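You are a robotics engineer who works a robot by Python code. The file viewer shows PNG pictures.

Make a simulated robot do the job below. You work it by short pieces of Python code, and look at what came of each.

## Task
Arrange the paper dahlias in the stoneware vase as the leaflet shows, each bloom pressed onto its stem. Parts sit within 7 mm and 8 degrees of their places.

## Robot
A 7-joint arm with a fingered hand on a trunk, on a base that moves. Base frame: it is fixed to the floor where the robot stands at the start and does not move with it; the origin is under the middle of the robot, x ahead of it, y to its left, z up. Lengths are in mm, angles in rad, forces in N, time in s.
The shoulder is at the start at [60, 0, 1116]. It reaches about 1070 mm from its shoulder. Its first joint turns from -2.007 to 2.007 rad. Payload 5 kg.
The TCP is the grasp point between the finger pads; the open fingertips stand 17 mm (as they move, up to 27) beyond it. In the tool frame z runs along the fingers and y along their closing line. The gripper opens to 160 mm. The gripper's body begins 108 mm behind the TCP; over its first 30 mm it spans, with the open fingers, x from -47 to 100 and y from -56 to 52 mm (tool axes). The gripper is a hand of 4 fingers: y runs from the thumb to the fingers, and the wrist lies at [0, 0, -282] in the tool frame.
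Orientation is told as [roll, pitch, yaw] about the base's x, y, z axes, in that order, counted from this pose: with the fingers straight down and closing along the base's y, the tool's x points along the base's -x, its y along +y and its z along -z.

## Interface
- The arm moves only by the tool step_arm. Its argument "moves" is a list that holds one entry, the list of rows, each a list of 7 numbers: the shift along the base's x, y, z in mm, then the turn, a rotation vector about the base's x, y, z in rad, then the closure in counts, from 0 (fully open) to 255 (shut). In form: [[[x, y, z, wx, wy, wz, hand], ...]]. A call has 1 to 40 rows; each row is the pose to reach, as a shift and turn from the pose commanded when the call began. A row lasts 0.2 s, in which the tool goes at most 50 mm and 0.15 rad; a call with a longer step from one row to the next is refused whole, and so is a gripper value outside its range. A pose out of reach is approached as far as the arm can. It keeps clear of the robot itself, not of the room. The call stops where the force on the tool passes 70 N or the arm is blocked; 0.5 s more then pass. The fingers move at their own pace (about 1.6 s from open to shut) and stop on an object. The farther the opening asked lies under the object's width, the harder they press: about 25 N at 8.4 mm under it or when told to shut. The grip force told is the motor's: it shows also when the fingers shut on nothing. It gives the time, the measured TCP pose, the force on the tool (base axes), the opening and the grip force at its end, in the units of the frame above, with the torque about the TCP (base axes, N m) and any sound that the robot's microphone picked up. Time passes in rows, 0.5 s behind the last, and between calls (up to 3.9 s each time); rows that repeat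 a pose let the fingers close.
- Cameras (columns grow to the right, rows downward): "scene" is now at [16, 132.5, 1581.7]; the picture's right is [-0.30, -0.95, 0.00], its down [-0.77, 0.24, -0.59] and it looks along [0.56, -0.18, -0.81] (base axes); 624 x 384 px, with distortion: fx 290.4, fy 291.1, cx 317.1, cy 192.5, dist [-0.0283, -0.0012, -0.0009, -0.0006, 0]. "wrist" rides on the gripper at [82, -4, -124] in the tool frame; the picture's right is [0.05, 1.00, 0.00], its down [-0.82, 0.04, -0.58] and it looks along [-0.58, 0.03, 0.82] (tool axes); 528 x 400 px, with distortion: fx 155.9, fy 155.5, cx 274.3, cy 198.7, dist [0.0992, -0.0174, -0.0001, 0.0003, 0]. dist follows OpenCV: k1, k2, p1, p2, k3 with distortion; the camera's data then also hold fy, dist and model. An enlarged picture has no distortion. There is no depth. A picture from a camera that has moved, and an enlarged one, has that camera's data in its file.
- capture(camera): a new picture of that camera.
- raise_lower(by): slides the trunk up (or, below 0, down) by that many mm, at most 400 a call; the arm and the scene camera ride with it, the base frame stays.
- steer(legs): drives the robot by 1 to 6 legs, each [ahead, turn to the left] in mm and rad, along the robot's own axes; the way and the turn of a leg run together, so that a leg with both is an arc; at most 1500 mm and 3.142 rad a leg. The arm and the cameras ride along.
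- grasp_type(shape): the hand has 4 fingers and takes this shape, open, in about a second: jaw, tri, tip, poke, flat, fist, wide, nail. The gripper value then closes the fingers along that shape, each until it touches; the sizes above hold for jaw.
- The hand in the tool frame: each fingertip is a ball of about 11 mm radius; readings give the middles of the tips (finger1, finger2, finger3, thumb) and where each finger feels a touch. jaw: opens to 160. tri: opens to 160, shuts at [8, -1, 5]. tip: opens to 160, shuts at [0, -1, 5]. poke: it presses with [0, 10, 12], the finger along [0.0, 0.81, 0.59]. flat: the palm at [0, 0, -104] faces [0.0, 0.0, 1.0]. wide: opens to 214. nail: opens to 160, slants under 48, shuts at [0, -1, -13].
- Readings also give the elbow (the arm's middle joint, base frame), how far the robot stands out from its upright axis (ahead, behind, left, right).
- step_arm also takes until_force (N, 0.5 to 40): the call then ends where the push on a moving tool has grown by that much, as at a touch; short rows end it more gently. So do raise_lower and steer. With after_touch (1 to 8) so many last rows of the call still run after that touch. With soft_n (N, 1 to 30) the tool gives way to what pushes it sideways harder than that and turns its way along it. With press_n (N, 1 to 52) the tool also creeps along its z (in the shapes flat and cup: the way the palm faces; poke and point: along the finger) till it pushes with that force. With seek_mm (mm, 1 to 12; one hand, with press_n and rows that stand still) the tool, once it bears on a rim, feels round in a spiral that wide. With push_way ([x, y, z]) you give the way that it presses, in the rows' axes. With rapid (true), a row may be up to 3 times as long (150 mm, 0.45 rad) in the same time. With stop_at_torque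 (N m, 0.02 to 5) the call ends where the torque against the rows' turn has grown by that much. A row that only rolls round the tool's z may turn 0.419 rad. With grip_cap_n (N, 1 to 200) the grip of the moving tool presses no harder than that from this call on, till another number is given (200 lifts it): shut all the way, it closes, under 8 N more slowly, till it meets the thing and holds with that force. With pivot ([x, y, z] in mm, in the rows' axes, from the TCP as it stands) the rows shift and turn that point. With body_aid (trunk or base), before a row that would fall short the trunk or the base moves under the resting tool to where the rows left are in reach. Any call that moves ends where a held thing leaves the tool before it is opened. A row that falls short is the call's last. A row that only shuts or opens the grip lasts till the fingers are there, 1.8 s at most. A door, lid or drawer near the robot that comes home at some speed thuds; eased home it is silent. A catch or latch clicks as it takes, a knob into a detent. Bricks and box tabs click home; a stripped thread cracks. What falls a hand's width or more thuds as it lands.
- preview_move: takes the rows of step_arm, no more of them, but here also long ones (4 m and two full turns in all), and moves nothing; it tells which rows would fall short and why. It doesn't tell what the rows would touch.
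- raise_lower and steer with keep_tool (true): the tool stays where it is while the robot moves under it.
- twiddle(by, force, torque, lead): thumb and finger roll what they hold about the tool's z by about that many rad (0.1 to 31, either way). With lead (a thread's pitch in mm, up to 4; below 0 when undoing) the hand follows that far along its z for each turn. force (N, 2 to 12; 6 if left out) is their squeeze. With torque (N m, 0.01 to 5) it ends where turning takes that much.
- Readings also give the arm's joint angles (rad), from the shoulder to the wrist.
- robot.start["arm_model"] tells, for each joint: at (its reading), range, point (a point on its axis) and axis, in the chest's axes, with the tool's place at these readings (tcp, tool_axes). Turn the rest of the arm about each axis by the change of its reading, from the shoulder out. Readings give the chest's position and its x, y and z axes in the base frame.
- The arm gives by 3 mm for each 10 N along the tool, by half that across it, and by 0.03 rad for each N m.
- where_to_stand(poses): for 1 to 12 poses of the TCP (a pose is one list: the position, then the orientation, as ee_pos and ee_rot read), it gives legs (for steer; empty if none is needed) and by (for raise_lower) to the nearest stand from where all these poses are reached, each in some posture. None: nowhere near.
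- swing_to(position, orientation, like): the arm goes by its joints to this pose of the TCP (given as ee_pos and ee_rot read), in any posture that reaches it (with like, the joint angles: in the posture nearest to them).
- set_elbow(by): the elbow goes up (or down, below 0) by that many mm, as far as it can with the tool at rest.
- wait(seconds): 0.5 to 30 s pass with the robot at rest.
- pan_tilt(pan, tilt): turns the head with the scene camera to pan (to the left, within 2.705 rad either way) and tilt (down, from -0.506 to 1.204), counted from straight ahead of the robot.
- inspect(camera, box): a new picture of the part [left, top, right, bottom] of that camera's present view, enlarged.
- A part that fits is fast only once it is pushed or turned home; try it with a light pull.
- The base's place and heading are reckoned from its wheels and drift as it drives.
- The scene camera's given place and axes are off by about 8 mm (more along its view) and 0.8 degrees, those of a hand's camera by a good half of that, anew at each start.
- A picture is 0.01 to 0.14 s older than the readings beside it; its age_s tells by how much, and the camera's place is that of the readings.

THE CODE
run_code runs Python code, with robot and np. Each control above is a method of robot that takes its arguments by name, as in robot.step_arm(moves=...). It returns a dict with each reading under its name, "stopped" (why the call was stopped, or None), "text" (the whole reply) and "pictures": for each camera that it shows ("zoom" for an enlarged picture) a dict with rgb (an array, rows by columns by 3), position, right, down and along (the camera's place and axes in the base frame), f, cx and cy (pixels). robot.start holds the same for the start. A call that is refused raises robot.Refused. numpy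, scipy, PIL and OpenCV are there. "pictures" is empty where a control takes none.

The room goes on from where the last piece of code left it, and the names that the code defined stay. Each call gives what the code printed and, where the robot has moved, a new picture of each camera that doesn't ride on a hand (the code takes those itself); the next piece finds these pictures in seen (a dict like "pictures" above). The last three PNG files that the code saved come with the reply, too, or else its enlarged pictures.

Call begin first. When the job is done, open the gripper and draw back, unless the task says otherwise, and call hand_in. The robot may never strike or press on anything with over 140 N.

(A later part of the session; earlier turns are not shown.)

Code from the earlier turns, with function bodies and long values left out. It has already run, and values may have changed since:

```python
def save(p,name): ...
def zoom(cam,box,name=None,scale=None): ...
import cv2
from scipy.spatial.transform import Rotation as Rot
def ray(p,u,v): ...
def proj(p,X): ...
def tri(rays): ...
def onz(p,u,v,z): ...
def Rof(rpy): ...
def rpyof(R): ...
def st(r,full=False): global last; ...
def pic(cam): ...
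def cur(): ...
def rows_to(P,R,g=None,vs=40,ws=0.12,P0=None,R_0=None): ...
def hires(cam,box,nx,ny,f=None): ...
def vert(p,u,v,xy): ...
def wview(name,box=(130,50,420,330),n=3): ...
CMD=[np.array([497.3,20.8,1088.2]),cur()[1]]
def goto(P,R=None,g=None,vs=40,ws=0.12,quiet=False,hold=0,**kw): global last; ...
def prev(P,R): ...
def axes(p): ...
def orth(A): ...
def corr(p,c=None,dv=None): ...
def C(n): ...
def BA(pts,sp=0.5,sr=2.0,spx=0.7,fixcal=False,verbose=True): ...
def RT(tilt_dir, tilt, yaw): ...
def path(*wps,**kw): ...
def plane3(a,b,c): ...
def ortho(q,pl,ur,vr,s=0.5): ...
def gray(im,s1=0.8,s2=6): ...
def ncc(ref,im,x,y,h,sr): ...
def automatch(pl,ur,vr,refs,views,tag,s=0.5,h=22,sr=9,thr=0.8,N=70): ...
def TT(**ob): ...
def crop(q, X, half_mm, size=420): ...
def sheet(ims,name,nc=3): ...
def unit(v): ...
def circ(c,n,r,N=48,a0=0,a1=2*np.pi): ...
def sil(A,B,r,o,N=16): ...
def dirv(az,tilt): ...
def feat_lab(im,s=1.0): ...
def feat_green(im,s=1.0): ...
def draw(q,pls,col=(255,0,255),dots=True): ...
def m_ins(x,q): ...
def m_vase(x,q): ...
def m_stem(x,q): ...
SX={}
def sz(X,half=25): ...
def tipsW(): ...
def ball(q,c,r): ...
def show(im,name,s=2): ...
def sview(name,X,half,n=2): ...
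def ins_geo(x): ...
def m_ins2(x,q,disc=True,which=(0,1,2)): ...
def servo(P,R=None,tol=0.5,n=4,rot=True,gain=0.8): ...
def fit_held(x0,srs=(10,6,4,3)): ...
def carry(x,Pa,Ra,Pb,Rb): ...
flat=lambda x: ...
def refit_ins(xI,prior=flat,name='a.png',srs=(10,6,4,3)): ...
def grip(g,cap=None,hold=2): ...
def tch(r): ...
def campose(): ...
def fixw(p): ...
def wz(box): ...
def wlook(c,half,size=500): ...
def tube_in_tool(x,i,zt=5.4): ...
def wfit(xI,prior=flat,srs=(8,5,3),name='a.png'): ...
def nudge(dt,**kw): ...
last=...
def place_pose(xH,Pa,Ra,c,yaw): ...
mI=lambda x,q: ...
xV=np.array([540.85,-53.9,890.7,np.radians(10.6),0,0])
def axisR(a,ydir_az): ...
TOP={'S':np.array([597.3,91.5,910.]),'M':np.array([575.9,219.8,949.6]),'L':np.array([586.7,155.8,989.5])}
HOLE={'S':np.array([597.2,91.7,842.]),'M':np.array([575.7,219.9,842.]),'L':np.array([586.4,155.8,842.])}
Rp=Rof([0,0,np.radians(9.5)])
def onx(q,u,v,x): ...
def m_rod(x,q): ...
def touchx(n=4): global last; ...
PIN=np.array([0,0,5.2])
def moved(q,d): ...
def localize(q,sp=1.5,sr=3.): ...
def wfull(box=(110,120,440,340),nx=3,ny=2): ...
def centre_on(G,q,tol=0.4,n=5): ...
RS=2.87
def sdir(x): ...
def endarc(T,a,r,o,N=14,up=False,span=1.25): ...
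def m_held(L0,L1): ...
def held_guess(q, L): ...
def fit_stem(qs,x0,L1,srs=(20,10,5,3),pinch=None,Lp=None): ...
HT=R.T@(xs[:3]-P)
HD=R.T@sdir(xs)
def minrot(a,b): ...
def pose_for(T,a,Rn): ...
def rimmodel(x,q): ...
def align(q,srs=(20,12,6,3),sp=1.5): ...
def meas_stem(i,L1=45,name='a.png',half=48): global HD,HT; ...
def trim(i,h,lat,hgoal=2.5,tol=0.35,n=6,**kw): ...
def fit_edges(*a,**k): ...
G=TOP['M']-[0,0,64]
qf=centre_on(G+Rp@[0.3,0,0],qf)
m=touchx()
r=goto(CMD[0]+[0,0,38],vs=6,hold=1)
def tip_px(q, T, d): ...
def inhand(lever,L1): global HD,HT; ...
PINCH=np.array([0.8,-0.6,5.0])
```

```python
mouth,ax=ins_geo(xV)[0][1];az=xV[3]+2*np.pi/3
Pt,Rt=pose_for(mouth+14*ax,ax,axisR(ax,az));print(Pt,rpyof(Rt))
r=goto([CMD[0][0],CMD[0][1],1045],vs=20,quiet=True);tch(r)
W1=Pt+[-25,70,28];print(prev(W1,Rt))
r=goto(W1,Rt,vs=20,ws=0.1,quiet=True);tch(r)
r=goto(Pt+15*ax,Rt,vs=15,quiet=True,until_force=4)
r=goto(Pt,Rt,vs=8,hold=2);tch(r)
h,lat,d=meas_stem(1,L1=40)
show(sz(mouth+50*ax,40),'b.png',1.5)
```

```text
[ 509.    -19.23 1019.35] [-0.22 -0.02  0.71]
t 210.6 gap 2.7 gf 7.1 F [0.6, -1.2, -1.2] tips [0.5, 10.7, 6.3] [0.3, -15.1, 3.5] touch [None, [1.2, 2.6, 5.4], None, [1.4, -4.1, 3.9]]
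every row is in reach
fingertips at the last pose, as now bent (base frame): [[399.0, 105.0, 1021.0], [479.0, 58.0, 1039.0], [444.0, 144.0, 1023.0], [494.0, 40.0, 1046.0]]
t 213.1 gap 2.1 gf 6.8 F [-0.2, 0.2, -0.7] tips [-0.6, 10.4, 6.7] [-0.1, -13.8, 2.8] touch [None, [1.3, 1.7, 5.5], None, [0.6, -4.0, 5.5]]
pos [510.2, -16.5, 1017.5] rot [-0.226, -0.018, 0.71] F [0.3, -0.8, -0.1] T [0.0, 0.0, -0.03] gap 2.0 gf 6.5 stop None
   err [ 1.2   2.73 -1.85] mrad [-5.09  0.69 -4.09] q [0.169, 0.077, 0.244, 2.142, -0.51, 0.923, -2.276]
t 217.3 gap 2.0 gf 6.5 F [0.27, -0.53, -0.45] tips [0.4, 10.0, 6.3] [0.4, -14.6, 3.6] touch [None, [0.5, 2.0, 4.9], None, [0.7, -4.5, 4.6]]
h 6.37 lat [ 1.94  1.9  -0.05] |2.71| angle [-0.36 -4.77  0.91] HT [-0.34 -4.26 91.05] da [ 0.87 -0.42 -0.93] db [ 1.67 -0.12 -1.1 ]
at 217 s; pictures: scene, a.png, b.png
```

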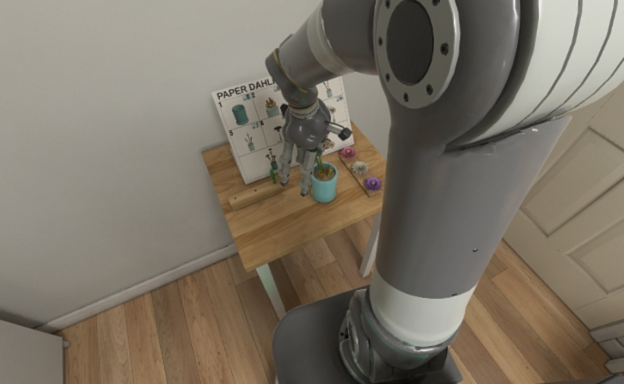

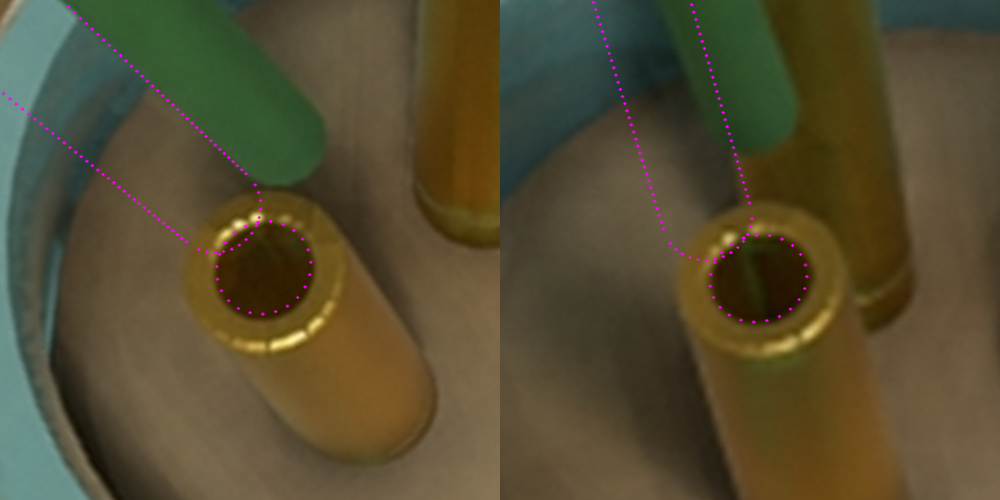

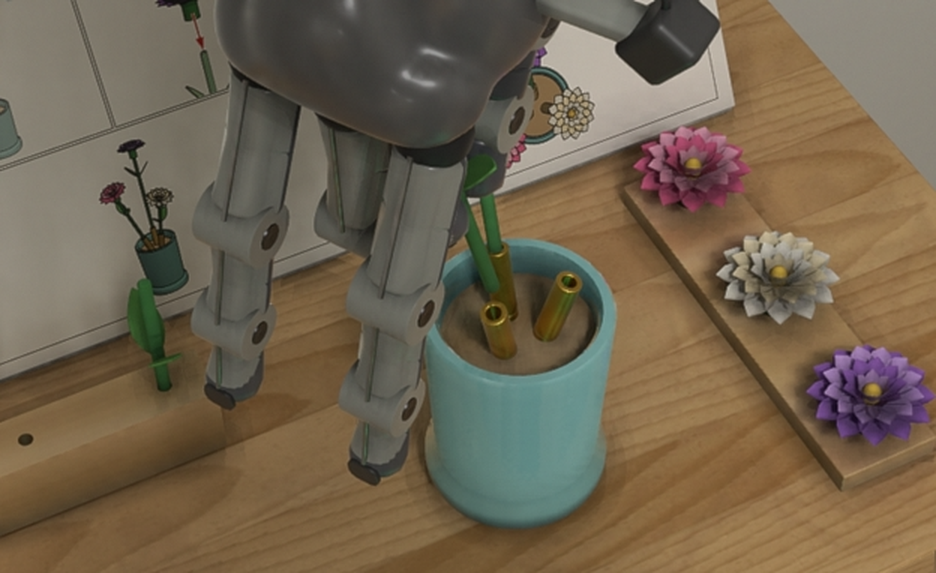

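```python
def meas_stem(i,L1=40,name='a.png',half=48,lever=None,scene=True):
    global HT,HD
    mouth,ax=ins_geo(xV)[0][i];c=mouth+6*ax-0.5*(mouth-xV[:3])*[1,1,0]
    a=wlook(c,half,700);a,da=align(a);qs=[a];db=None
    if scene:
        b=crop(sz(c,19),c,half,700);b,db=align(b);qs.append(b)
    P,R=a['P'],a['R'];T=P+R@HT;d=R@HD;pin=P+R@PINCH
    o,dv=ray(a,*tip_px(a,T,d));bq=(pin-o)@dv;t=bq+np.sqrt(bq*bq-((pin-o)@(pin-o)-lever**2));T=o+t*dv;d=unit(pin-T)
    def pr(x):
        s=sdir(x);dd=pin-x[:3];return np.r_[np.cross(dd,s)/0.4,(dd@s-lever)/0.4]
    x=fit_edges(qs,m_held(0.5,L1),[*T,d[0]/d[2],d[1]/d[2]],srs=(14,8,5,3),feat=feat_green,prior=pr,mingrad=1.0)
    HT=R.T@(x[:3]-P);HD=R.T@sdir(x)
    e=x[:3]-mouth;h=e@ax;lat=e-h*ax
    print('h %.2f lat'%h,lat,'|%.2f|'%np.linalg.norm(lat),'angle',np.degrees(np.cross(ax,sdir(x))),'HT',HT,'lever %.1f'%((pin-x[:3])@sdir(x)),'da',da,'db',db)
    if name:
        ims=[]
        for q in qs:
            z=crop(q,mouth+4*ax,16,500);ims.append(draw(z,m_held(.5,L1)(x,z)+[circ(mouth,ax,3.14,24)]))
        sheet(ims,name,2)
    return h,lat,sdir(x)
HT=np.array([0.3,-7,85.5]);HD=unit(PINCH-HT);PINCH=np.array([0.8,-1.0,5.0])
h,lat,d=meas_stem(1,lever=80.6)
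```

```text
h 12.28 lat [ 4.61 -3.11  1.45] |5.74| angle [-2.7  -3.02  0.14] HT [ 0.77 -9.77 84.91] lever 80.4 da [ 0.88 -0.42 -0.94] db [ 1.6  -0.08 -1.  ]
at 217 s; pictures: a.png
```

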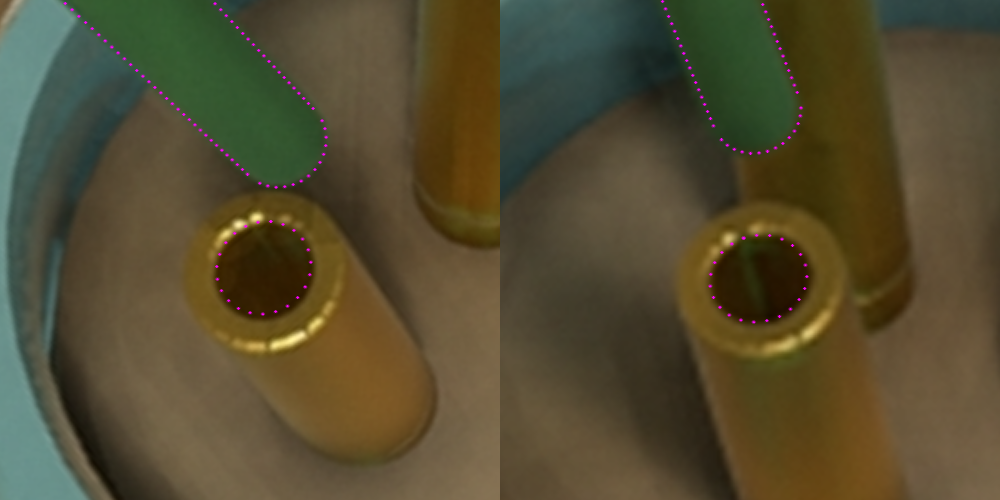

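```python
def realign(i,h,lat,d,hgoal):
    mouth,ax=ins_geo(xV)[0][i];Q=minrot(d,ax);T=CMD[0]+CMD[1]@HT;Tn=T-lat-(h-hgoal)*ax;Rn=Q@CMD[1]
    goto(Tn-Rn@HT,Rn,vs=3,ws=0.03,hold=2,quiet=True)
realign(1,h,lat,d,6);tch(last)
h,lat,d=meas_stem(1,lever=80.6)
h,lat=trim(1,h,lat,hgoal=2.5,tol=0.45,lever=80.6);tch(last)
if np.linalg.norm(lat)<0.55:
    r=goto(CMD[0]-(h+7)*ax,vs=1,until_force=1.5,hold=1);tch(r)
    a=wlook(mouth+4*ax,16,500);b=crop(sz(mouth,12),mouth+4*ax,16,500);sheet([a,b],'b.png',2)
```

```text
t 218.4 gap 2.0 gf 7.0 F [-0.44, 0.1, -0.16] tips [0.4, 10.0, 6.3] [0.4, -14.6, 3.6] touch [None, [1.2, 1.8, 4.4], None, [0.8, -3.5, 5.2]]
h 6.02 lat [-0.81  0.56 -0.26] |1.02| angle [ 0.49 -0.63  0.22] HT [ 0.57 -9.85 85.46] lever 80.9 da [ 0.8  -0.66 -0.27] db [ 1.03  0.12 -0.26]
h 1.95 lat [-0.43 -0.45  0.02] |0.62| angle [ 0.71 -0.71  0.27] HT [ 0.46 -9.83 85.67] lever 81.1 da [ 0.27 -0.15 -0.57] db [ 1.16  0.04 -0.53]
h 1.84 lat [-0.39 -0.24 -0.02] |0.46| angle [ 0.61 -0.62  0.23] HT [ 0.52 -9.81 85.52] lever 81.0 da [ 0.39 -0.15 -0.71] db [ 1.22  0.03 -0.57]
h 2.14 lat [-0.05  0.73 -0.16] |0.75| angle [ 0.4  -0.55  0.18] HT [ 0.64 -9.83 85.3 ] lever 80.8 da [ 0.92 -0.57 -0.23] db [ 1.08  0.21 -0.39]
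h 2.65 lat [-0.05 -0.29  0.05] |0.30| angle [ 0.64 -0.57  0.23] HT [ 0.53 -9.82 85.63] lever 81.1 da [ 0.8  -0.16 -0.85] db [ 1.29  0.01 -0.63]
t 221.2 gap 2.0 gf 7.2 F [-0.37, -0.21, -0.31] tips [0.4, 10.0, 6.3] [0.4, -14.6, 3.6] touch [None, [1.1, 1.9, 4.9], None, [1.3, -4.2, 5.7]]
pos [514.1, -23.9, 1000.5] rot [-0.156, -0.017, 0.711] F [-0.2, 0.4, -0.7] T [-0.01, 0.0, 0.01] gap 2.0 gf 6.8 stop None
   err [ 0.63  0.39 -0.77] mrad [ 0.01 -5.63  0.67] q [0.201, 0.133, 0.23, 2.114, -0.44, 0.927, -2.368]
t 223.6 gap 2.0 gf 6.8 F [-0.2, 0.4, -0.7] tips [0.4, 10.0, 6.3] [0.4, -14.6, 3.6] touch [None, [1.1, 2.1, 6.5], None, [0.9, -4.2, 5.3]]
at 224 s; pictures: scene, a.png, b.png
```

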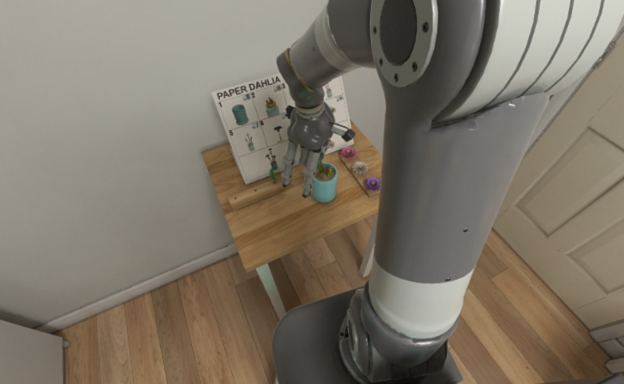

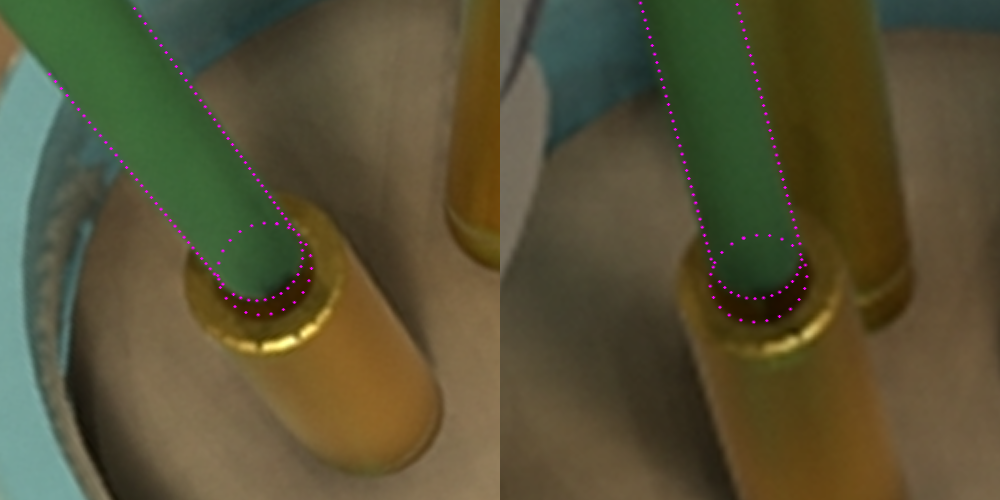

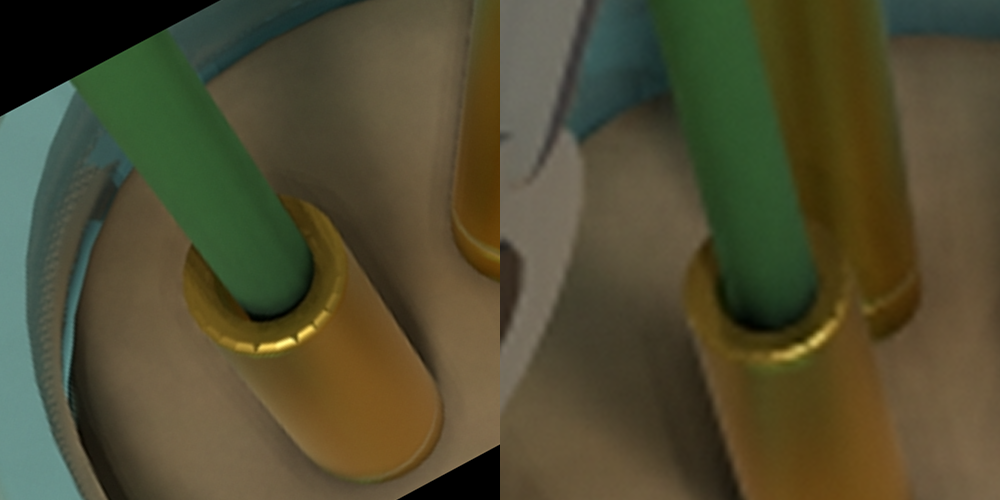

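```python
P7=cur()[0]
r=goto(CMD[0]-31*ax,vs=1.5,until_force=3,hold=1);tch(r)
dep=7+(P7-cur()[0])@ax;print('depth approx',dep)
if dep>29:
    r=goto(CMD[0]-2*ax,vs=1,hold=3);tch(r);print('depth',7+(P7-cur()[0])@ax)
    grip(212)
    r=goto(CMD[0]+95*ax,vs=10,hold=1,until_force=3);tch(r)
c=mouth+60*ax
a=wlook(c,60,600);b=crop(sz(c,35),c,100,600);sheet([a,b],'b.png',2)
```

```text
** CMD reset; stopped in row 19: the force on the tool changed by as much as was asked; the commanded pose now lies on the row's line, as far along as the tool got
pos [516.9, -29.4, 977.2] rot [-0.156, -0.017, 0.711] F [-0.8, -0.3, 1.4] T [-0.02, 0.01, 0.02] gap 2.4 gf 7.0 stop stopped in row 19: the force on the tool changed by as much as was asked; the commanded pose now lies on the row's line, as far along as the tool got
   err [-1.82  1.02  5.86] mrad [ 0.01 -5.63  0.67] q [0.202, 0.18, 0.222, 2.128, -0.443, 0.859, -2.335]
t 227.9 gap 2.4 gf 7.0 F [-0.8, -0.3, 1.4] tips [0.4, 10.0, 6.3] [0.4, -14.6, 3.6] touch [None, [1.0, 2.1, 4.5], None, [1.0, -4.5, 4.6]]
depth approx 31.058060022703636
pos [516.8, -28.9, 977.7] rot [-0.155, -0.02, 0.71] F [-0.6, 0.8, 3.9] T [0.03, 0.0, 0.01] gap 2.6 gf 7.1 stop None
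   err [-0.44  0.9   2.43] mrad [ 2.71 -1.62 -0.98] q [0.202, 0.182, 0.222, 2.129, -0.443, 0.855, -2.334]
t 229.0 gap 2.6 gf 7.1 F [-0.67, 0.68, 4.47] tips [0.4, 10.0, 6.3] [0.4, -14.6, 3.6] touch [None, [1.1, 2.2, 5.2], None, [1.5, -4.1, 4.3]]
depth 30.45947394607154
t 231.2 gap 26.2 gf 0.1 F [-0.05, 0.01, 0.52] tips [0.3, 24.1, 6.8] [-0.1, -26.5, 4.3] touch None
pos [501.0, -8.3, 1066.5] rot [-0.156, -0.017, 0.71] F [-0.7, 0.0, 0.1] T [0.01, 0.01, 0.0] gap 26.2 gf 0.0 stop None
   err [-0.13  2.71 -0.49] mrad [ 0.  0. -1.] q [0.19, 0.017, 0.243, 2.063, -0.447, 1.122, -2.454]
t 235.4 gap 26.2 gf 0.0 F [-0.7, 0.0, 0.1] tips [0.3, 24.1, 6.8] [-0.1, -26.5, 4.3] touch None
at 235 s; pictures: scene, b.png
```

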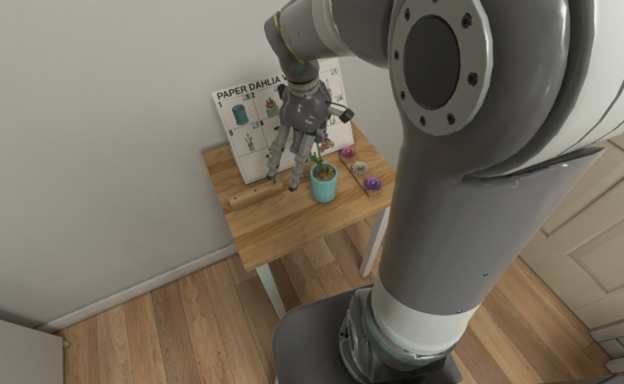

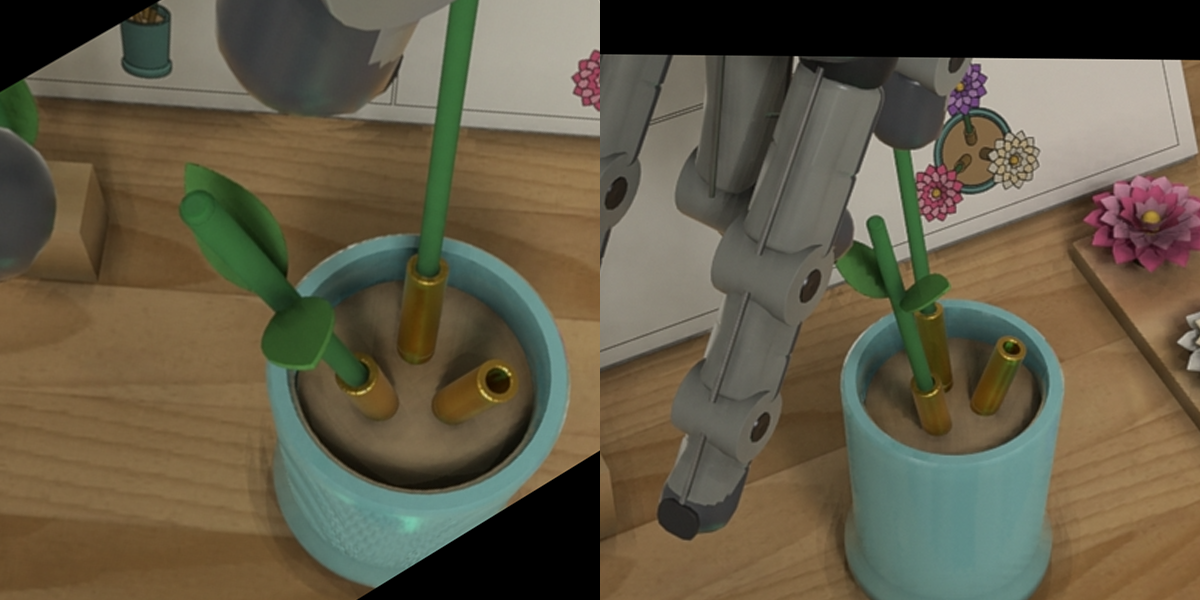

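```python
def seg(a,b,r,n=14): return [(np.array(a,float)+(np.array(b,float)-a)*t,r) for t in np.linspace(0,1,n)]
def finger(x,g):
    pip=55+max(0,g-25)*0.2
    return seg((x,g/2+10,6),(x,g/2+29,-14.5),11)+seg((x,g/2+29,-14.5),(x,pip,-53),13)+seg((x,pip,-53),(x,35,-104),13)
def hand_pts(g,shape='tip'):
    mc=-57-max(0,g-25)*0.3
    H=seg((0,-g/2-12,4),(0,-g/2-23.5,-20),13)+seg((0,-g/2-23.5,-20),(0,mc,-56),16)+seg((0,mc,-56),(0,-40,-110),20)+finger(0,g)
    for x in(-30,30):
        if shape=='jaw' or(shape=='tri' and x>0):H+=finger(x,g)
        else:H+=seg((x,124,-14),(x,35,-104),13)+seg((x,97,4),(x,75,-50),13)+seg((x,75,-50),(x,35,-104),13)
    for x in(-28,0,28):
        for y in(-32,0,30):H+=seg((x,y,-126),(x,y,-160),23,3)
    H+=seg((50,-4,-140),(88,-4,-132),20,4)+seg((0,0,-170),(0,0,-300),45,6)
    return np.array([h[0] for h in H]),np.array([h[1] for h in H])
EXP={0:152.5,1:113,2:73}
def stem_pts(i):
    m,a=ins_geo(xV)[0][i];top=m+a*EXP[i];t=unit(np.cross([0,0,1],a))
    S=seg(m,top,3,40)+seg(top-45*a,top-25*a+22*t,6)+seg(top-45*a,top-25*a-22*t,6);return S
def bloom_pts(top,a):
    S=[(p,2.) for p in circ(top+8*a,a,27,30)]+[(p,2.) for p in circ(top+14*a,a,18,20)]+seg(top-12*a,top+12*a,7);return S
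def clear(P,R,g,obs,shape='tip'):
    X,r=hand_pts(g,shape);W=P+X@R.T;out={}
    for k,S in obs.items():
        Y=np.array([s[0] for s in S]);s=np.array([s[1] for s in S]);D=np.linalg.norm(W[:,None]-Y[None],axis=2)-r[:,None]-s[None]
        j=np.unravel_index(D.argmin(),D.shape);out[k]=(round(D.min(),1),X[j[0]].round(0).tolist())
    return out
obs={'L':stem_pts(0),'M':stem_pts(1)}
mouth,ax=ins_geo(xV)[0][2];az=xV[3]+4*np.pi/3
for roll in(0,-9):
    HT=np.array([0,roll,92.]);HD=unit([0,0,5]-HT)
    for dep in(-14,32):
        Pt,Rt=pose_for(mouth-dep*ax,ax,axisR(ax,az));print(roll,dep,Pt,rpyof(Rt),clear(Pt,Rt,5,obs),clear(Pt,Rt,22,obs))
print(clear(TOP['S']-[0,0,13],Rp,26,obs))
```

```text
0 -14 [ 524.94  -99.06 1025.66] [-0.26  0.    2.8 ] {'L': (np.float64(44.8), [0.0, -33.0, -28.0]), 'M': (np.float64(43.4), [0.0, -14.0, 4.0])} {'L': (np.float64(41.3), [0.0, -34.0, -20.0]), 'M': (np.float64(39.8), [0.0, -23.0, 4.0])}
0 32 [528.93 -87.76 981.25] [-0.26  0.    2.8 ] {'L': (np.float64(24.7), [0.0, -57.0, -56.0]), 'M': (np.float64(27.3), [0.0, -28.0, -23.0])} {'L': (np.float64(24.7), [0.0, -57.0, -56.0]), 'M': (np.float64(23.8), [0.0, -34.0, -20.0])}
-9 -14 [ 525.07  -98.7  1026.22] [-0.16  0.    2.8 ] {'L': (np.float64(40.3), [0.0, -57.0, -56.0]), 'M': (np.float64(43.0), [0.0, -14.0, 4.0])} {'L': (np.float64(39.1), [0.0, -34.0, -20.0]), 'M': (np.float64(39.0), [0.0, -23.0, 4.0])}
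-9 32 [529.05 -87.4  981.81] [-0.16  0.    2.8 ] {'L': (np.float64(19.9), [0.0, -57.0, -56.0]), 'M': (np.float64(24.0), [0.0, -57.0, -56.0])} {'L': (np.float64(19.9), [0.0, -57.0, -56.0]), 'M': (np.float64(21.7), [0.0, -34.0, -20.0])}
{'L': (np.float64(50.3), [28.0, -32.0, -143.0]), 'M': (np.float64(49.4), [28.0, -32.0, -126.0])}
at 235 s; pictures: none, as the robot has not moved
```

```python
def check_path(wps,g,obs,shape='tip',n=12):
    P0,R_0=CMD
    for P1,R1 in wps:
        w=Rot.from_matrix(R1@R_0.T).as_rotvec();best={}
        for t in np.linspace(0,1,n):
            c=clear(P0+(np.array(P1)-P0)*t,Rot.from_rotvec(w*t).as_matrix()@R_0,g,obs,shape)
            for k,v in c.items(): best[k]=min(best.get(k,1e9),float(v[0]))
        print(' leg to',np.round(P1),best);P0,R_0=np.array(P1,float),R1
wps=[([515,80,1080],Rp),([597,105,1020],Rp),(TOP['S']+[0,0,20],Rp)]
check_path(wps,27,obs)
for w in wps: goto(*w,vs=25,quiet=True)
G=TOP['S']-[0,0,18];G[:2]=(TOP['S'][:2]+HOLE['S'][:2])/2
goto(G-Rp@PIN+[0,0,5],Rp,vs=8,until_force=3,quiet=True)
goto(G-Rp@PIN,Rp,vs=3,hold=2)
qf=localize(wfull());qf=centre_on(G+Rp@[0.4,0,0],qf)
show(draw(qf,m_stem([*SX['S'][:4],RS,SX['S'][5]],qf)+[circ(HOLE[k],[0,0,1],3.35,16) for k in 'SML']+[circ(TOP['S'],[0,0,1],2.,16)]),'a.png',1)
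```

```text
leg to [ 515   80 1080] {'L': 55.3, 'M': 21.4}
 leg to [ 597  105 1020] {'L': 51.4, 'M': 67.4}
 leg to [597.  92. 930.] {'L': 41.7, 'M': 61.6}
pos [597.0, 93.2, 897.2] rot [0.005, 0.006, 0.164] F [0.2, -0.1, 0.2] T [0.0, -0.04, 0.01] gap 26.3 gf 0.0 stop None
   err [-0.25  1.6   0.  ] mrad [ 3.95  6.74 -1.82] q [0.033, 0.567, 0.258, 1.785, -0.438, 0.956, -1.676]
localize n 38 d [ 0.01  0.01 -0.01 -2.55 -1.94 -1.14] sd [0.1  0.09 0.14] res 0.27
in tool [ 0.58 -1.29  4.5 ]
localize n 40 d [ 0.06 -0.48 -0.44 -0.74 -1.78 -1.04] sd [0.1  0.09 0.14] res 0.3
in tool [-0.21  0.45  4.55]
at 243 s; pictures: scene, a.png
```

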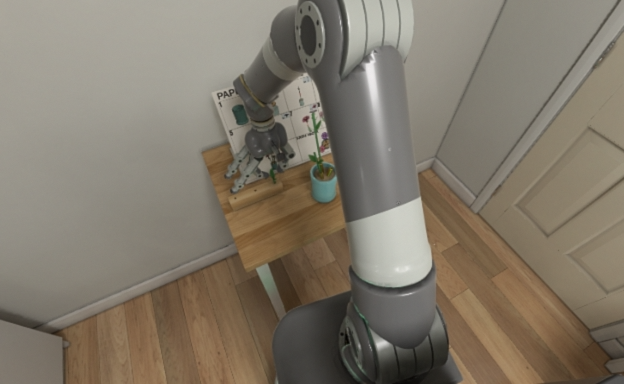

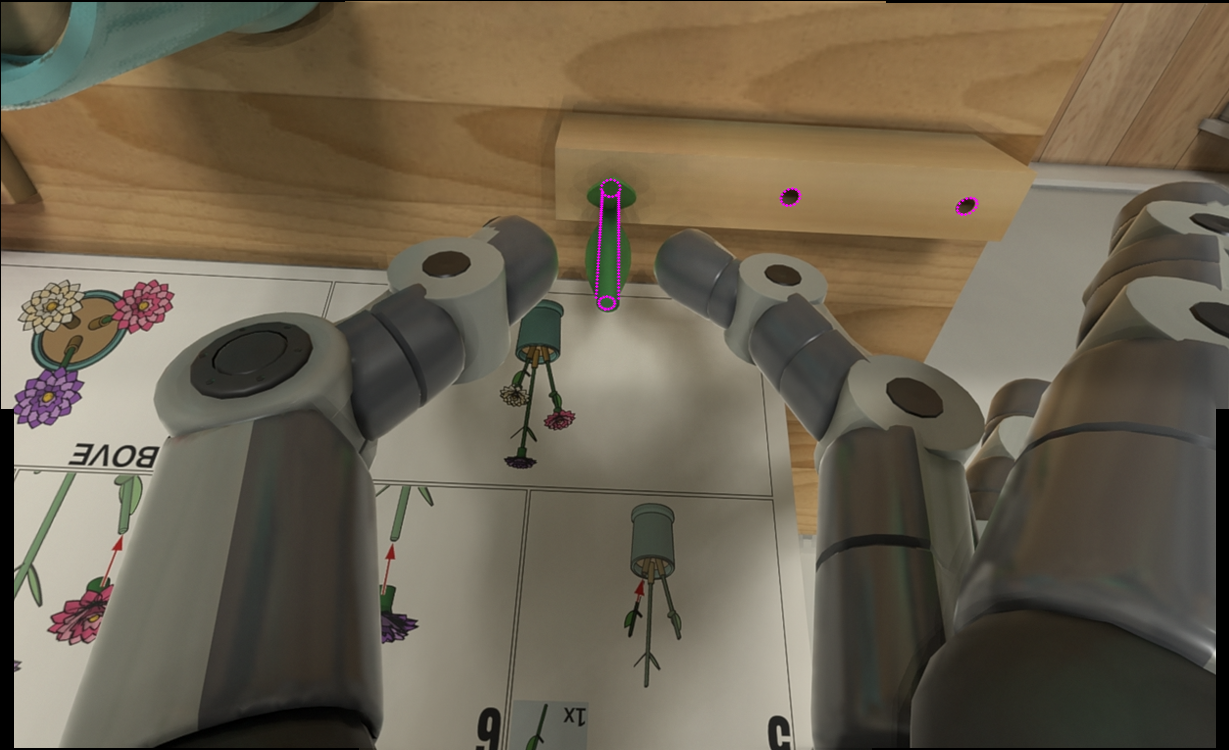

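```python
grip(255,7,hold=5);m=touchx()
if m is not None and abs(m[:,0].mean())<0.9:
    r=goto(CMD[0]+[0,0,18],vs=4,hold=1);m=touchx(3)
    if abs(m[:,0].mean())<1.0:
        r=goto(CMD[0]+[0,0,38],vs=6,hold=1);tch(r)
        PINCH=np.array([1.25*m[:,0].mean(),m[:,1].mean(),5.0]);inhand(86,28)
```

```text
t 244.9 gap 2.2 gf 7.1 F [-0.11, 0.35, 0.19] tips [0.5, 10.6, 5.8] [-0.4, -15.1, 4.4] touch [None, [-0.9, 2.1, 6.0], None, [-0.7, -4.5, 3.9]]
t 246.9 gap 2.2 gf 7.0 F [-0.24, 0.61, 0.06] tips [0.5, 10.6, 5.8] [-0.4, -15.1, 4.4] touch [None, [-1.3, 1.9, 5.7], None, [-0.6, -3.9, 3.1]]
mean touch [[-1.0, 2.0, 5.6], [-1.0, -4.1, 3.4]]
at 247 s; pictures: scene
```

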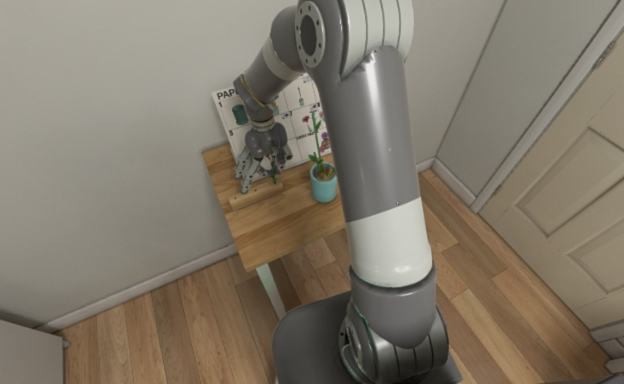

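```python
grip(222)
nudge([-0.8,0,0])
qf=localize(wfull());qf=centre_on(G-Rp@[0.15,0,0],qf,tol=0.3)
grip(255,7,hold=5);m=touchx()
if m is not None and abs(m[:,0].mean())<0.9:
    r=goto(CMD[0]+[0,0,18],vs=4,hold=1);m=touchx(3)
    if abs(m[:,0].mean())<1.0:
        r=goto(CMD[0]+[0,0,38],vs=6,hold=1);tch(r)
        PINCH=np.array([1.25*m[:,0].mean(),m[:,1].mean(),5.0]);inhand(86,28)
else: show(wz((235,135,315,230)),'a.png',1.5)
```

```text
t 248.8 gap 20.3 gf 0.0 F [0.0, 0.34, 0.04] tips [0.3, 20.8, 5.9] [0.2, -23.0, 3.9] touch None
localize n 40 d [-0.06  0.09 -0.52 -0.96 -2.05 -0.69] sd [0.1  0.09 0.14] res 0.27
in tool [0.72 1.1  4.38]
localize n 41 d [-0.07  0.08 -0.53 -0.94 -2.2  -0.75] sd [0.09 0.09 0.13] res 0.29
in tool [0.73 1.06 4.37]
localize n 37 d [-0.27  0.26 -0.09 -0.6  -1.62 -0.03] sd [0.11 0.1  0.14] res 0.23
in tool [-0.14 -0.26  4.25]
t 252.9 gap 2.6 gf 7.6 F [-0.08, 0.02, 0.16] tips [0.0, 10.6, 6.1] [-0.4, -13.9, 5.1] touch [None, [0.4, 1.8, 6.1], None, [0.2, -4.1, 3.9]]
t 254.9 gap 2.6 gf 7.0 F [0.06, 0.33, 0.21] tips [0.0, 10.6, 6.1] [-0.4, -13.9, 5.1] touch [None, [-0.7, 2.4, 5.5], None, [0.3, -4.0, 4.2]]
mean touch [[0.0, 2.4, 6.0], [-0.0, -4.0, 4.3]]
pos [595.0, 93.2, 916.2] rot [0.005, 0.006, 0.164] F [-0.3, -0.1, -0.9] T [0.0, 0.0, -0.01] gap 2.6 gf 7.0 stop None
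   err [-0.89  0.94  1.  ] mrad [ 3.95  6.74 -1.82] q [0.042, 0.536, 0.265, 1.784, -0.438, 0.995, -1.695]
t 257.7 gap 2.6 gf 6.6 F [-0.21, 0.05, 0.29] tips [0.0, 10.6, 6.1] [-0.4, -13.9, 5.1] touch [None, [0.7, 2.8, 5.7], None, [0.4, -4.1, 4.1]]
mean touch [[0.3, 2.3, 6.1], [0.1, -4.0, 4.3]]
pos [595.2, 94.7, 954.1] rot [0.002, 0.008, 0.165] F [-0.6, 0.1, 0.3] T [-0.01, 0.02, 0.02] gap 3.1 gf 6.6 stop None
   err [-0.69  2.44  0.9 ] mrad [ 0.66  8.22 -0.81] q [0.045, 0.485, 0.276, 1.751, -0.449, 1.093, -1.738]
t 259.5 gap 3.1 gf 6.6 F [-0.6, 0.1, 0.3] tips [0.0, 11.0, 6.7] [0.1, -14.1, 2.3] touch [None, [0.1, 1.9, 5.4], None, [0.0, -3.6, 3.9]]
HT [ 0.03 -7.61 90.11] HD [ 0.09  0.07 -0.99] lever 85.0131819340256
at 260 s; pictures: scene, a.png
```

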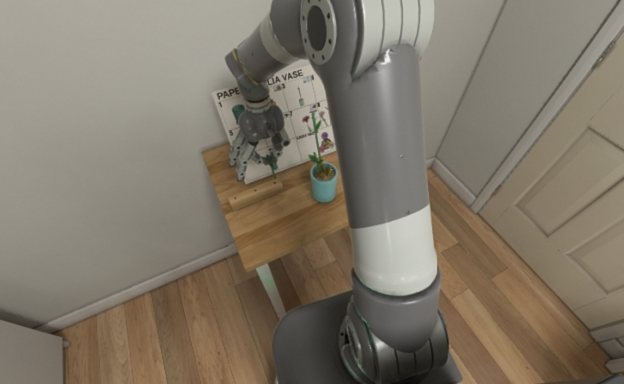

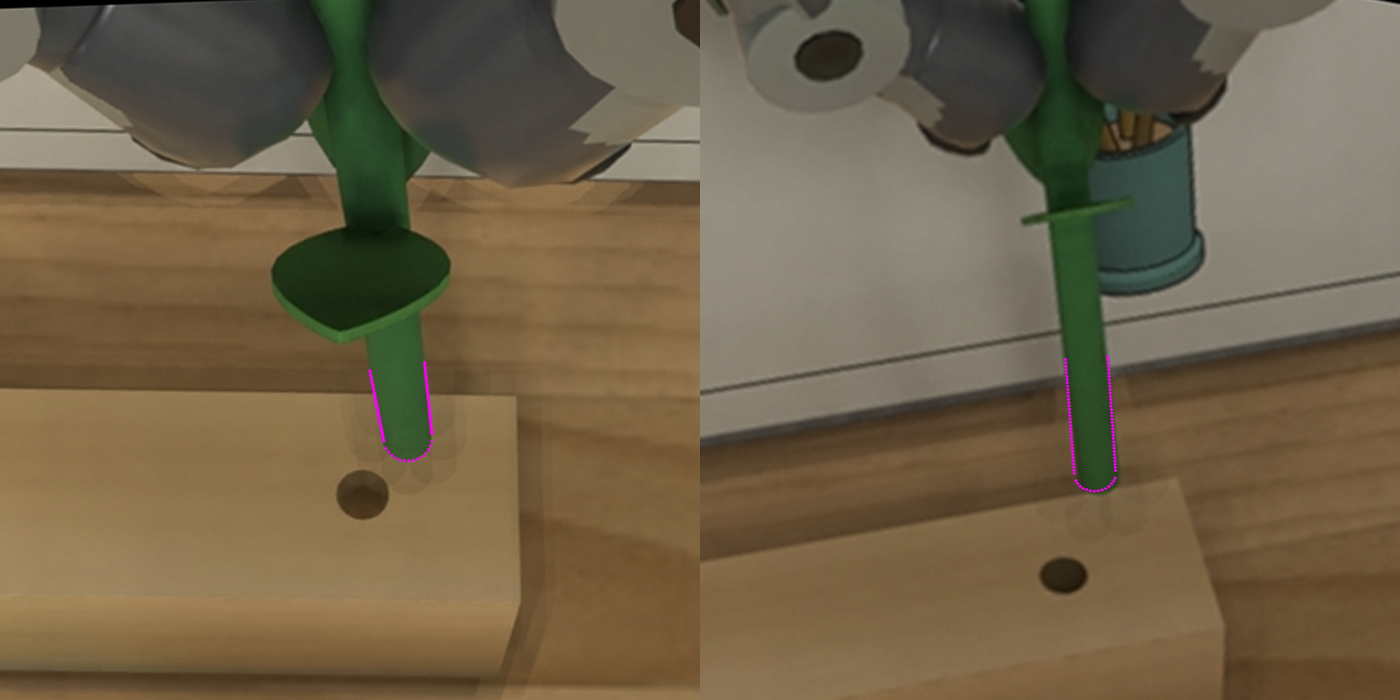

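```python
HT=np.array([0.3,-7.6,91.3]);HD=unit(PINCH-HT)
mouth,ax=ins_geo(xV)[0][2];az=xV[3]+4*np.pi/3
Pt,Rt=pose_for(mouth+14*ax,ax,axisR(ax,az));print(Pt,rpyof(Rt))
wps=[([590,100,1185],Rp),([545,-20,1190],Rof([0,0,-1.65])),([520,-125,1170],Rt),(Pt+[-3,-10,40],Rt)]
check_path(wps,5,obs)
for w in wps:
    r=goto(*w,vs=22,ws=0.12,quiet=True);tch(r)
    if r['stopped']:break
else:
    r=goto(Pt,Rt,vs=8,hold=2);tch(r)
    a=wlook(mouth+6*ax,48,600);b=crop(sz(mouth+20*ax,25),mouth+20*ax,60,600);sheet([a,b],'b.png',2)
```

```text
[ 524.6   -99.29 1025.17] [-0.19 -0.    2.8 ]
 leg to [ 590  100 1185] {'L': 35.9, 'M': 61.1}
 leg to [ 545  -20 1190] {'L': 106.9, 'M': 139.2}
 leg to [ 520 -125 1170] {'L': 101.3, 'M': 135.6}
 leg to [ 522. -109. 1065.] {'L': 59.7, 'M': 68.2}
t 262.2 gap 3.1 gf 6.8 F [-0.5, 0.1, 0.3] tips [0.0, 11.0, 6.7] [0.1, -14.1, 2.3] touch [None, [0.2, 1.8, 5.9], None, [0.1, -3.6, 3.8]]
t 265.8 gap 3.1 gf 6.9 F [0.5, -1.2, 0.1] tips [0.0, 11.0, 6.7] [0.1, -14.1, 2.3] touch [None, [0.4, 2.5, 5.0], None, [-0.3, -3.5, 3.3]]
t 269.6 gap 3.1 gf 7.4 F [-0.3, -0.4, 0.0] tips [0.0, 11.0, 6.7] [0.1, -14.1, 2.3] touch [None, [0.0, 3.0, 4.8], None, [-0.3, -3.8, 4.1]]
t 271.1 gap 3.1 gf 6.8 F [-0.3, 0.0, 0.4] tips [0.0, 11.0, 6.7] [0.1, -14.1, 2.3] touch [None, [-0.5, 3.1, 4.6], None, [0.2, -3.7, 4.0]]
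pos [525.6, -97.2, 1026.0] rot [-0.177, 0.004, 2.803] F [0.0, 0.2, 0.2] T [0.02, 0.03, -0.04] gap 3.1 gf 6.7 stop None
   err [1.   2.09 0.83] mrad [-9.34 -1.55 -0.14] q [0.138, 0.215, -0.195, 1.941, -0.059, 1.173, 1.117]
t 272.9 gap 3.1 gf 6.7 F [-0.06, -0.03, 0.09] tips [0.0, 11.0, 6.7] [0.1, -14.1, 2.3] touch [None, [0.6, 1.8, 5.0], None, [0.0, -2.2, 4.3]]
at 273 s; pictures: scene, b.png
```

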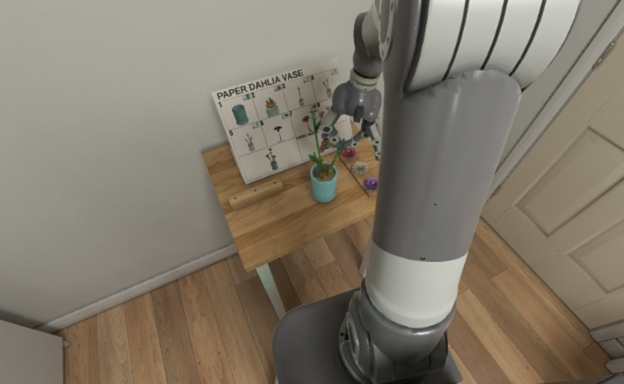

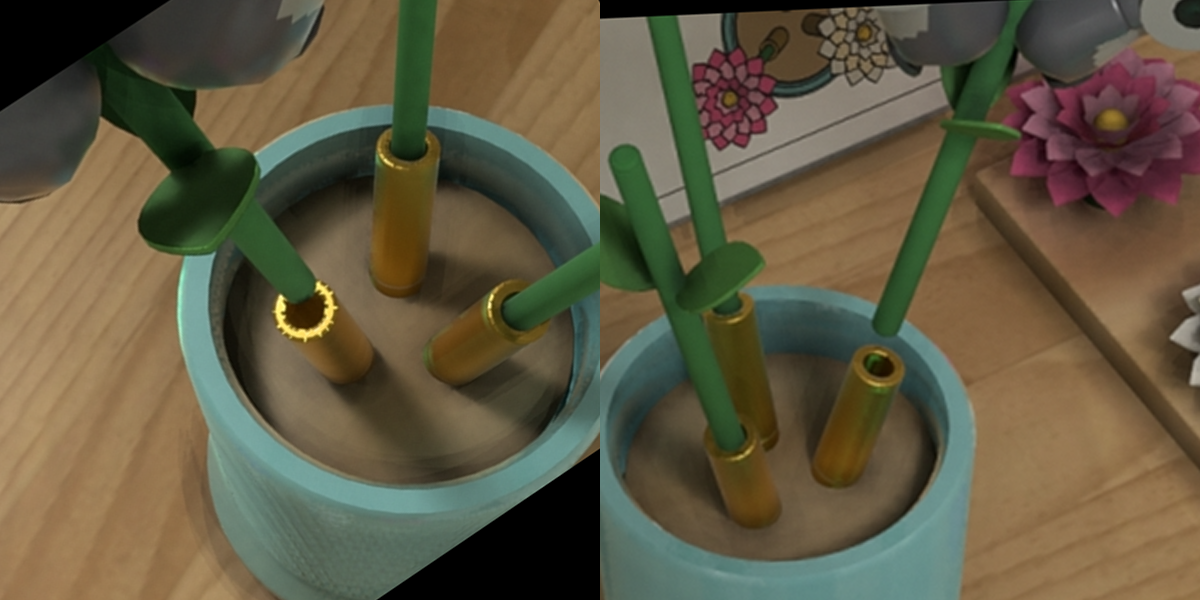

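```python
h,lat,d=meas_stem(2,L1=26,lever=86.6)
realign(2,h,lat,d,6)
h,lat,d=meas_stem(2,L1=26,lever=86.6)
h,lat=trim(2,h,lat,hgoal=2.5,tol=0.45,lever=86.6,L1=26);tch(last)
if np.linalg.norm(lat)<0.55:
    r=goto(CMD[0]-(h+7)*ax,vs=1,until_force=1.5,hold=1);tch(r)
    a=wlook(mouth+4*ax,16,500);b=crop(sz(mouth,12),mouth+4*ax,16,500);sheet([a,b],'b.png',2)
```

```text
h 11.72 lat [0.78 1.41 0.43] |1.67| angle [0.81 0.56 0.22] HT [-1.07 -8.21 92.99] lever 88.3 da [0.54 0.28 0.1 ] db [ 3.11 -0.4  -3.  ]
h 5.88 lat [-0.21  0.29  0.05] |0.36| angle [-0.07 -0.74 -0.19] HT [-1.16 -8.19 93.34] lever 88.6 da [1.92 1.77 0.34] db [ 2.9  -0.27 -2.6 ]
t 273.9 gap 3.1 gf 7.5 F [-0.44, 0.49, -0.32] tips [0.0, 11.0, 6.7] [0.1, -14.1, 2.3] touch [None, [0.6, 1.5, 4.9], None, [0.0, -2.8, 4.2]]
pos [524.3, -93.9, 1007.4] rot [-0.169, 0.014, 2.801] F [0.3, -0.2, 0.0] T [0.0, 0.02, -0.02] gap 3.0 gf 7.0 stop None
   err [-0.16  0.92  0.36] mrad [-6.03  1.55  1.5 ] q [0.127, 0.227, -0.192, 1.977, -0.033, 1.1, 1.141]
t 276.8 gap 3.0 gf 7.0 F [0.3, -0.2, 0.0] tips [0.0, 11.0, 6.7] [0.1, -14.1, 2.3] touch [None, [0.3, 2.6, 5.5], None, [1.1, -4.2, 4.0]]
at 277 s; pictures: scene, a.png, b.png
```

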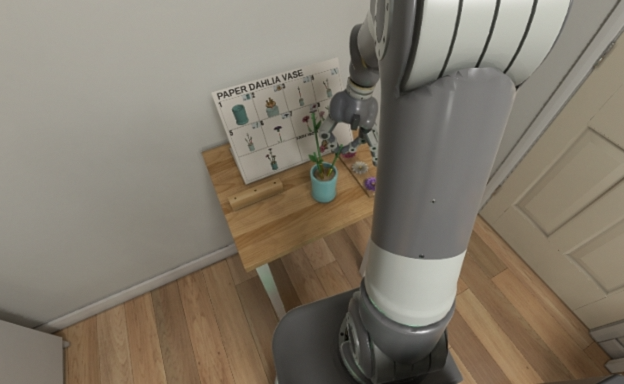

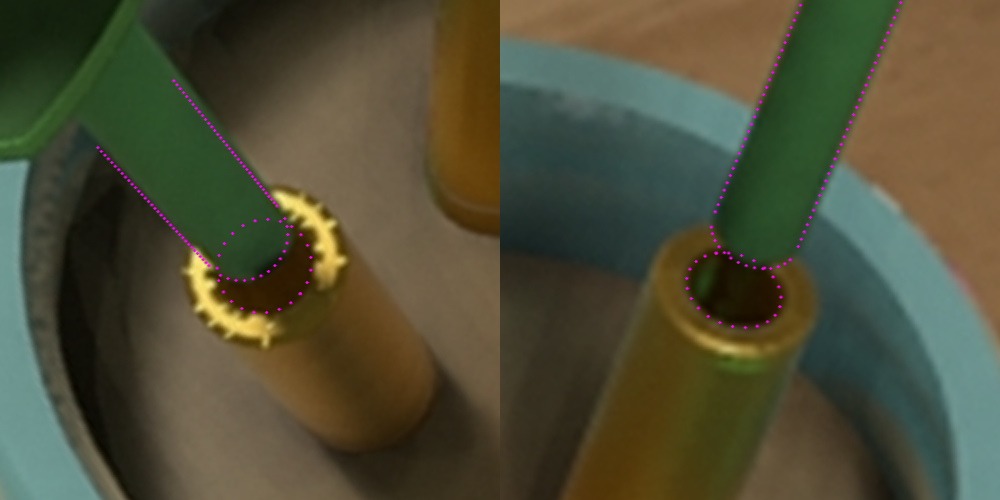

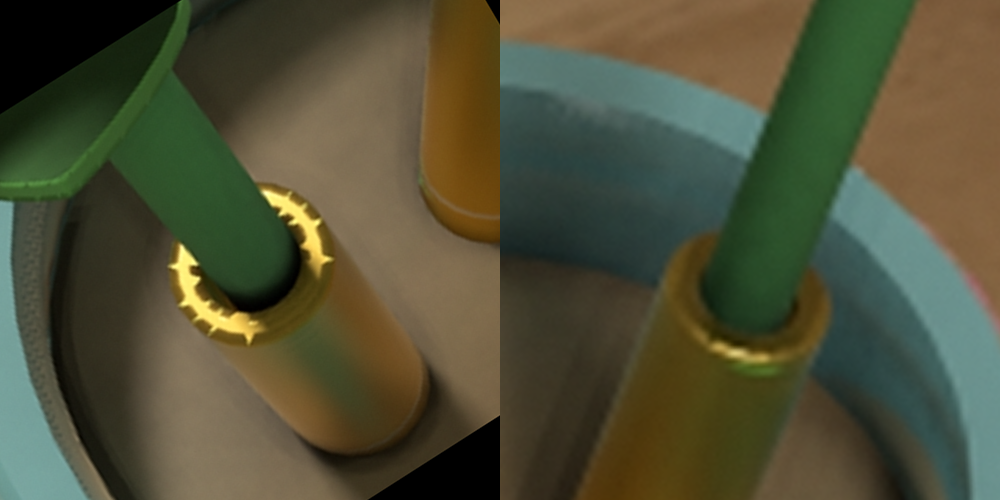

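```python
P7=cur()[0]
r=goto(CMD[0]-31*ax,vs=1.5,until_force=3,hold=1);tch(r)
dep=7+(P7-cur()[0])@ax;print('depth approx',dep)
if dep>28.5:
    r=goto(CMD[0]-2*ax,vs=1,hold=3);tch(r);print('depth',7+(P7-cur()[0])@ax)
    grip(218)
    r=goto(CMD[0]+60*ax,vs=10,hold=1,until_force=3);tch(r)
c=mouth+40*ax
SV=[wlook(mouth+60*ax,40,600)]
a=wlook(c,70,600);b=crop(sz(np.array([545,-54,985.]),40),np.array([545,-54,985.]),100,600);sheet([a,b],'b.png',2)
```

```text
** CMD reset; stopped in row 19: the force on the tool changed by as much as was asked; the commanded pose now lies on the row's line, as far along as the tool got
pos [527.5, -89.1, 985.4] rot [-0.169, 0.014, 2.801] F [0.7, 0.0, 1.4] T [-0.05, 0.0, -0.04] gap 3.2 gf 6.9 stop stopped in row 19: the force on the tool changed by as much as was asked; the commanded pose now lies on the row's line, as far along as the tool got
   err [ 0.36 -1.9   8.29] mrad [-6.03  1.55  1.5 ] q [0.122, 0.264, -0.185, 1.997, 0.005, 1.035, 1.152]
t 281.2 gap 3.2 gf 6.9 F [0.7, 0.0, 1.4] tips [0.0, 11.0, 6.7] [0.1, -14.1, 2.3] touch [None, [0.2, 1.4, 4.9], None, [-0.4, -3.6, 4.3]]
depth approx 29.69671821542433
pos [527.3, -87.3, 983.5] rot [-0.169, 0.016, 2.801] F [0.1, -1.6, 4.5] T [0.01, -0.01, 0.03] gap 3.3 gf 7.2 stop None
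   err [-0.37  1.31  0.03] mrad [-0.67 -1.89  0.  ] q [0.12, 0.264, -0.185, 1.998, 0.007, 1.031, 1.155]
t 282.2 gap 3.3 gf 7.2 F [-0.32, -1.33, 4.59] tips [0.0, 11.0, 6.7] [0.1, -14.1, 2.3] touch [None, [0.3, 2.1, 5.6], None, [0.7, -2.7, 4.4]]
depth 31.956095078693178
t 284.8 gap 21.9 gf 0.1 F [-0.05, -0.16, 0.29] tips [0.0, 22.0, 6.5] [-0.4, -24.0, 4.0] touch None
pos [521.6, -101.8, 1037.9] rot [-0.169, 0.014, 2.801] F [-0.4, -0.1, -0.5] T [-0.01, 0.02, 0.02] gap 21.6 gf 0.1 stop None
   err [-0.88  1.55 -3.5 ] mrad [0. 0. 0.] q [0.133, 0.192, -0.206, 1.937, -0.08, 1.192, 1.119]
t 287.6 gap 21.6 gf 0.1 F [-0.4, -0.1, -0.5] tips [0.0, 22.0, 6.5] [-0.4, -24.0, 4.0] touch None
at 288 s; pictures: scene, b.png
```

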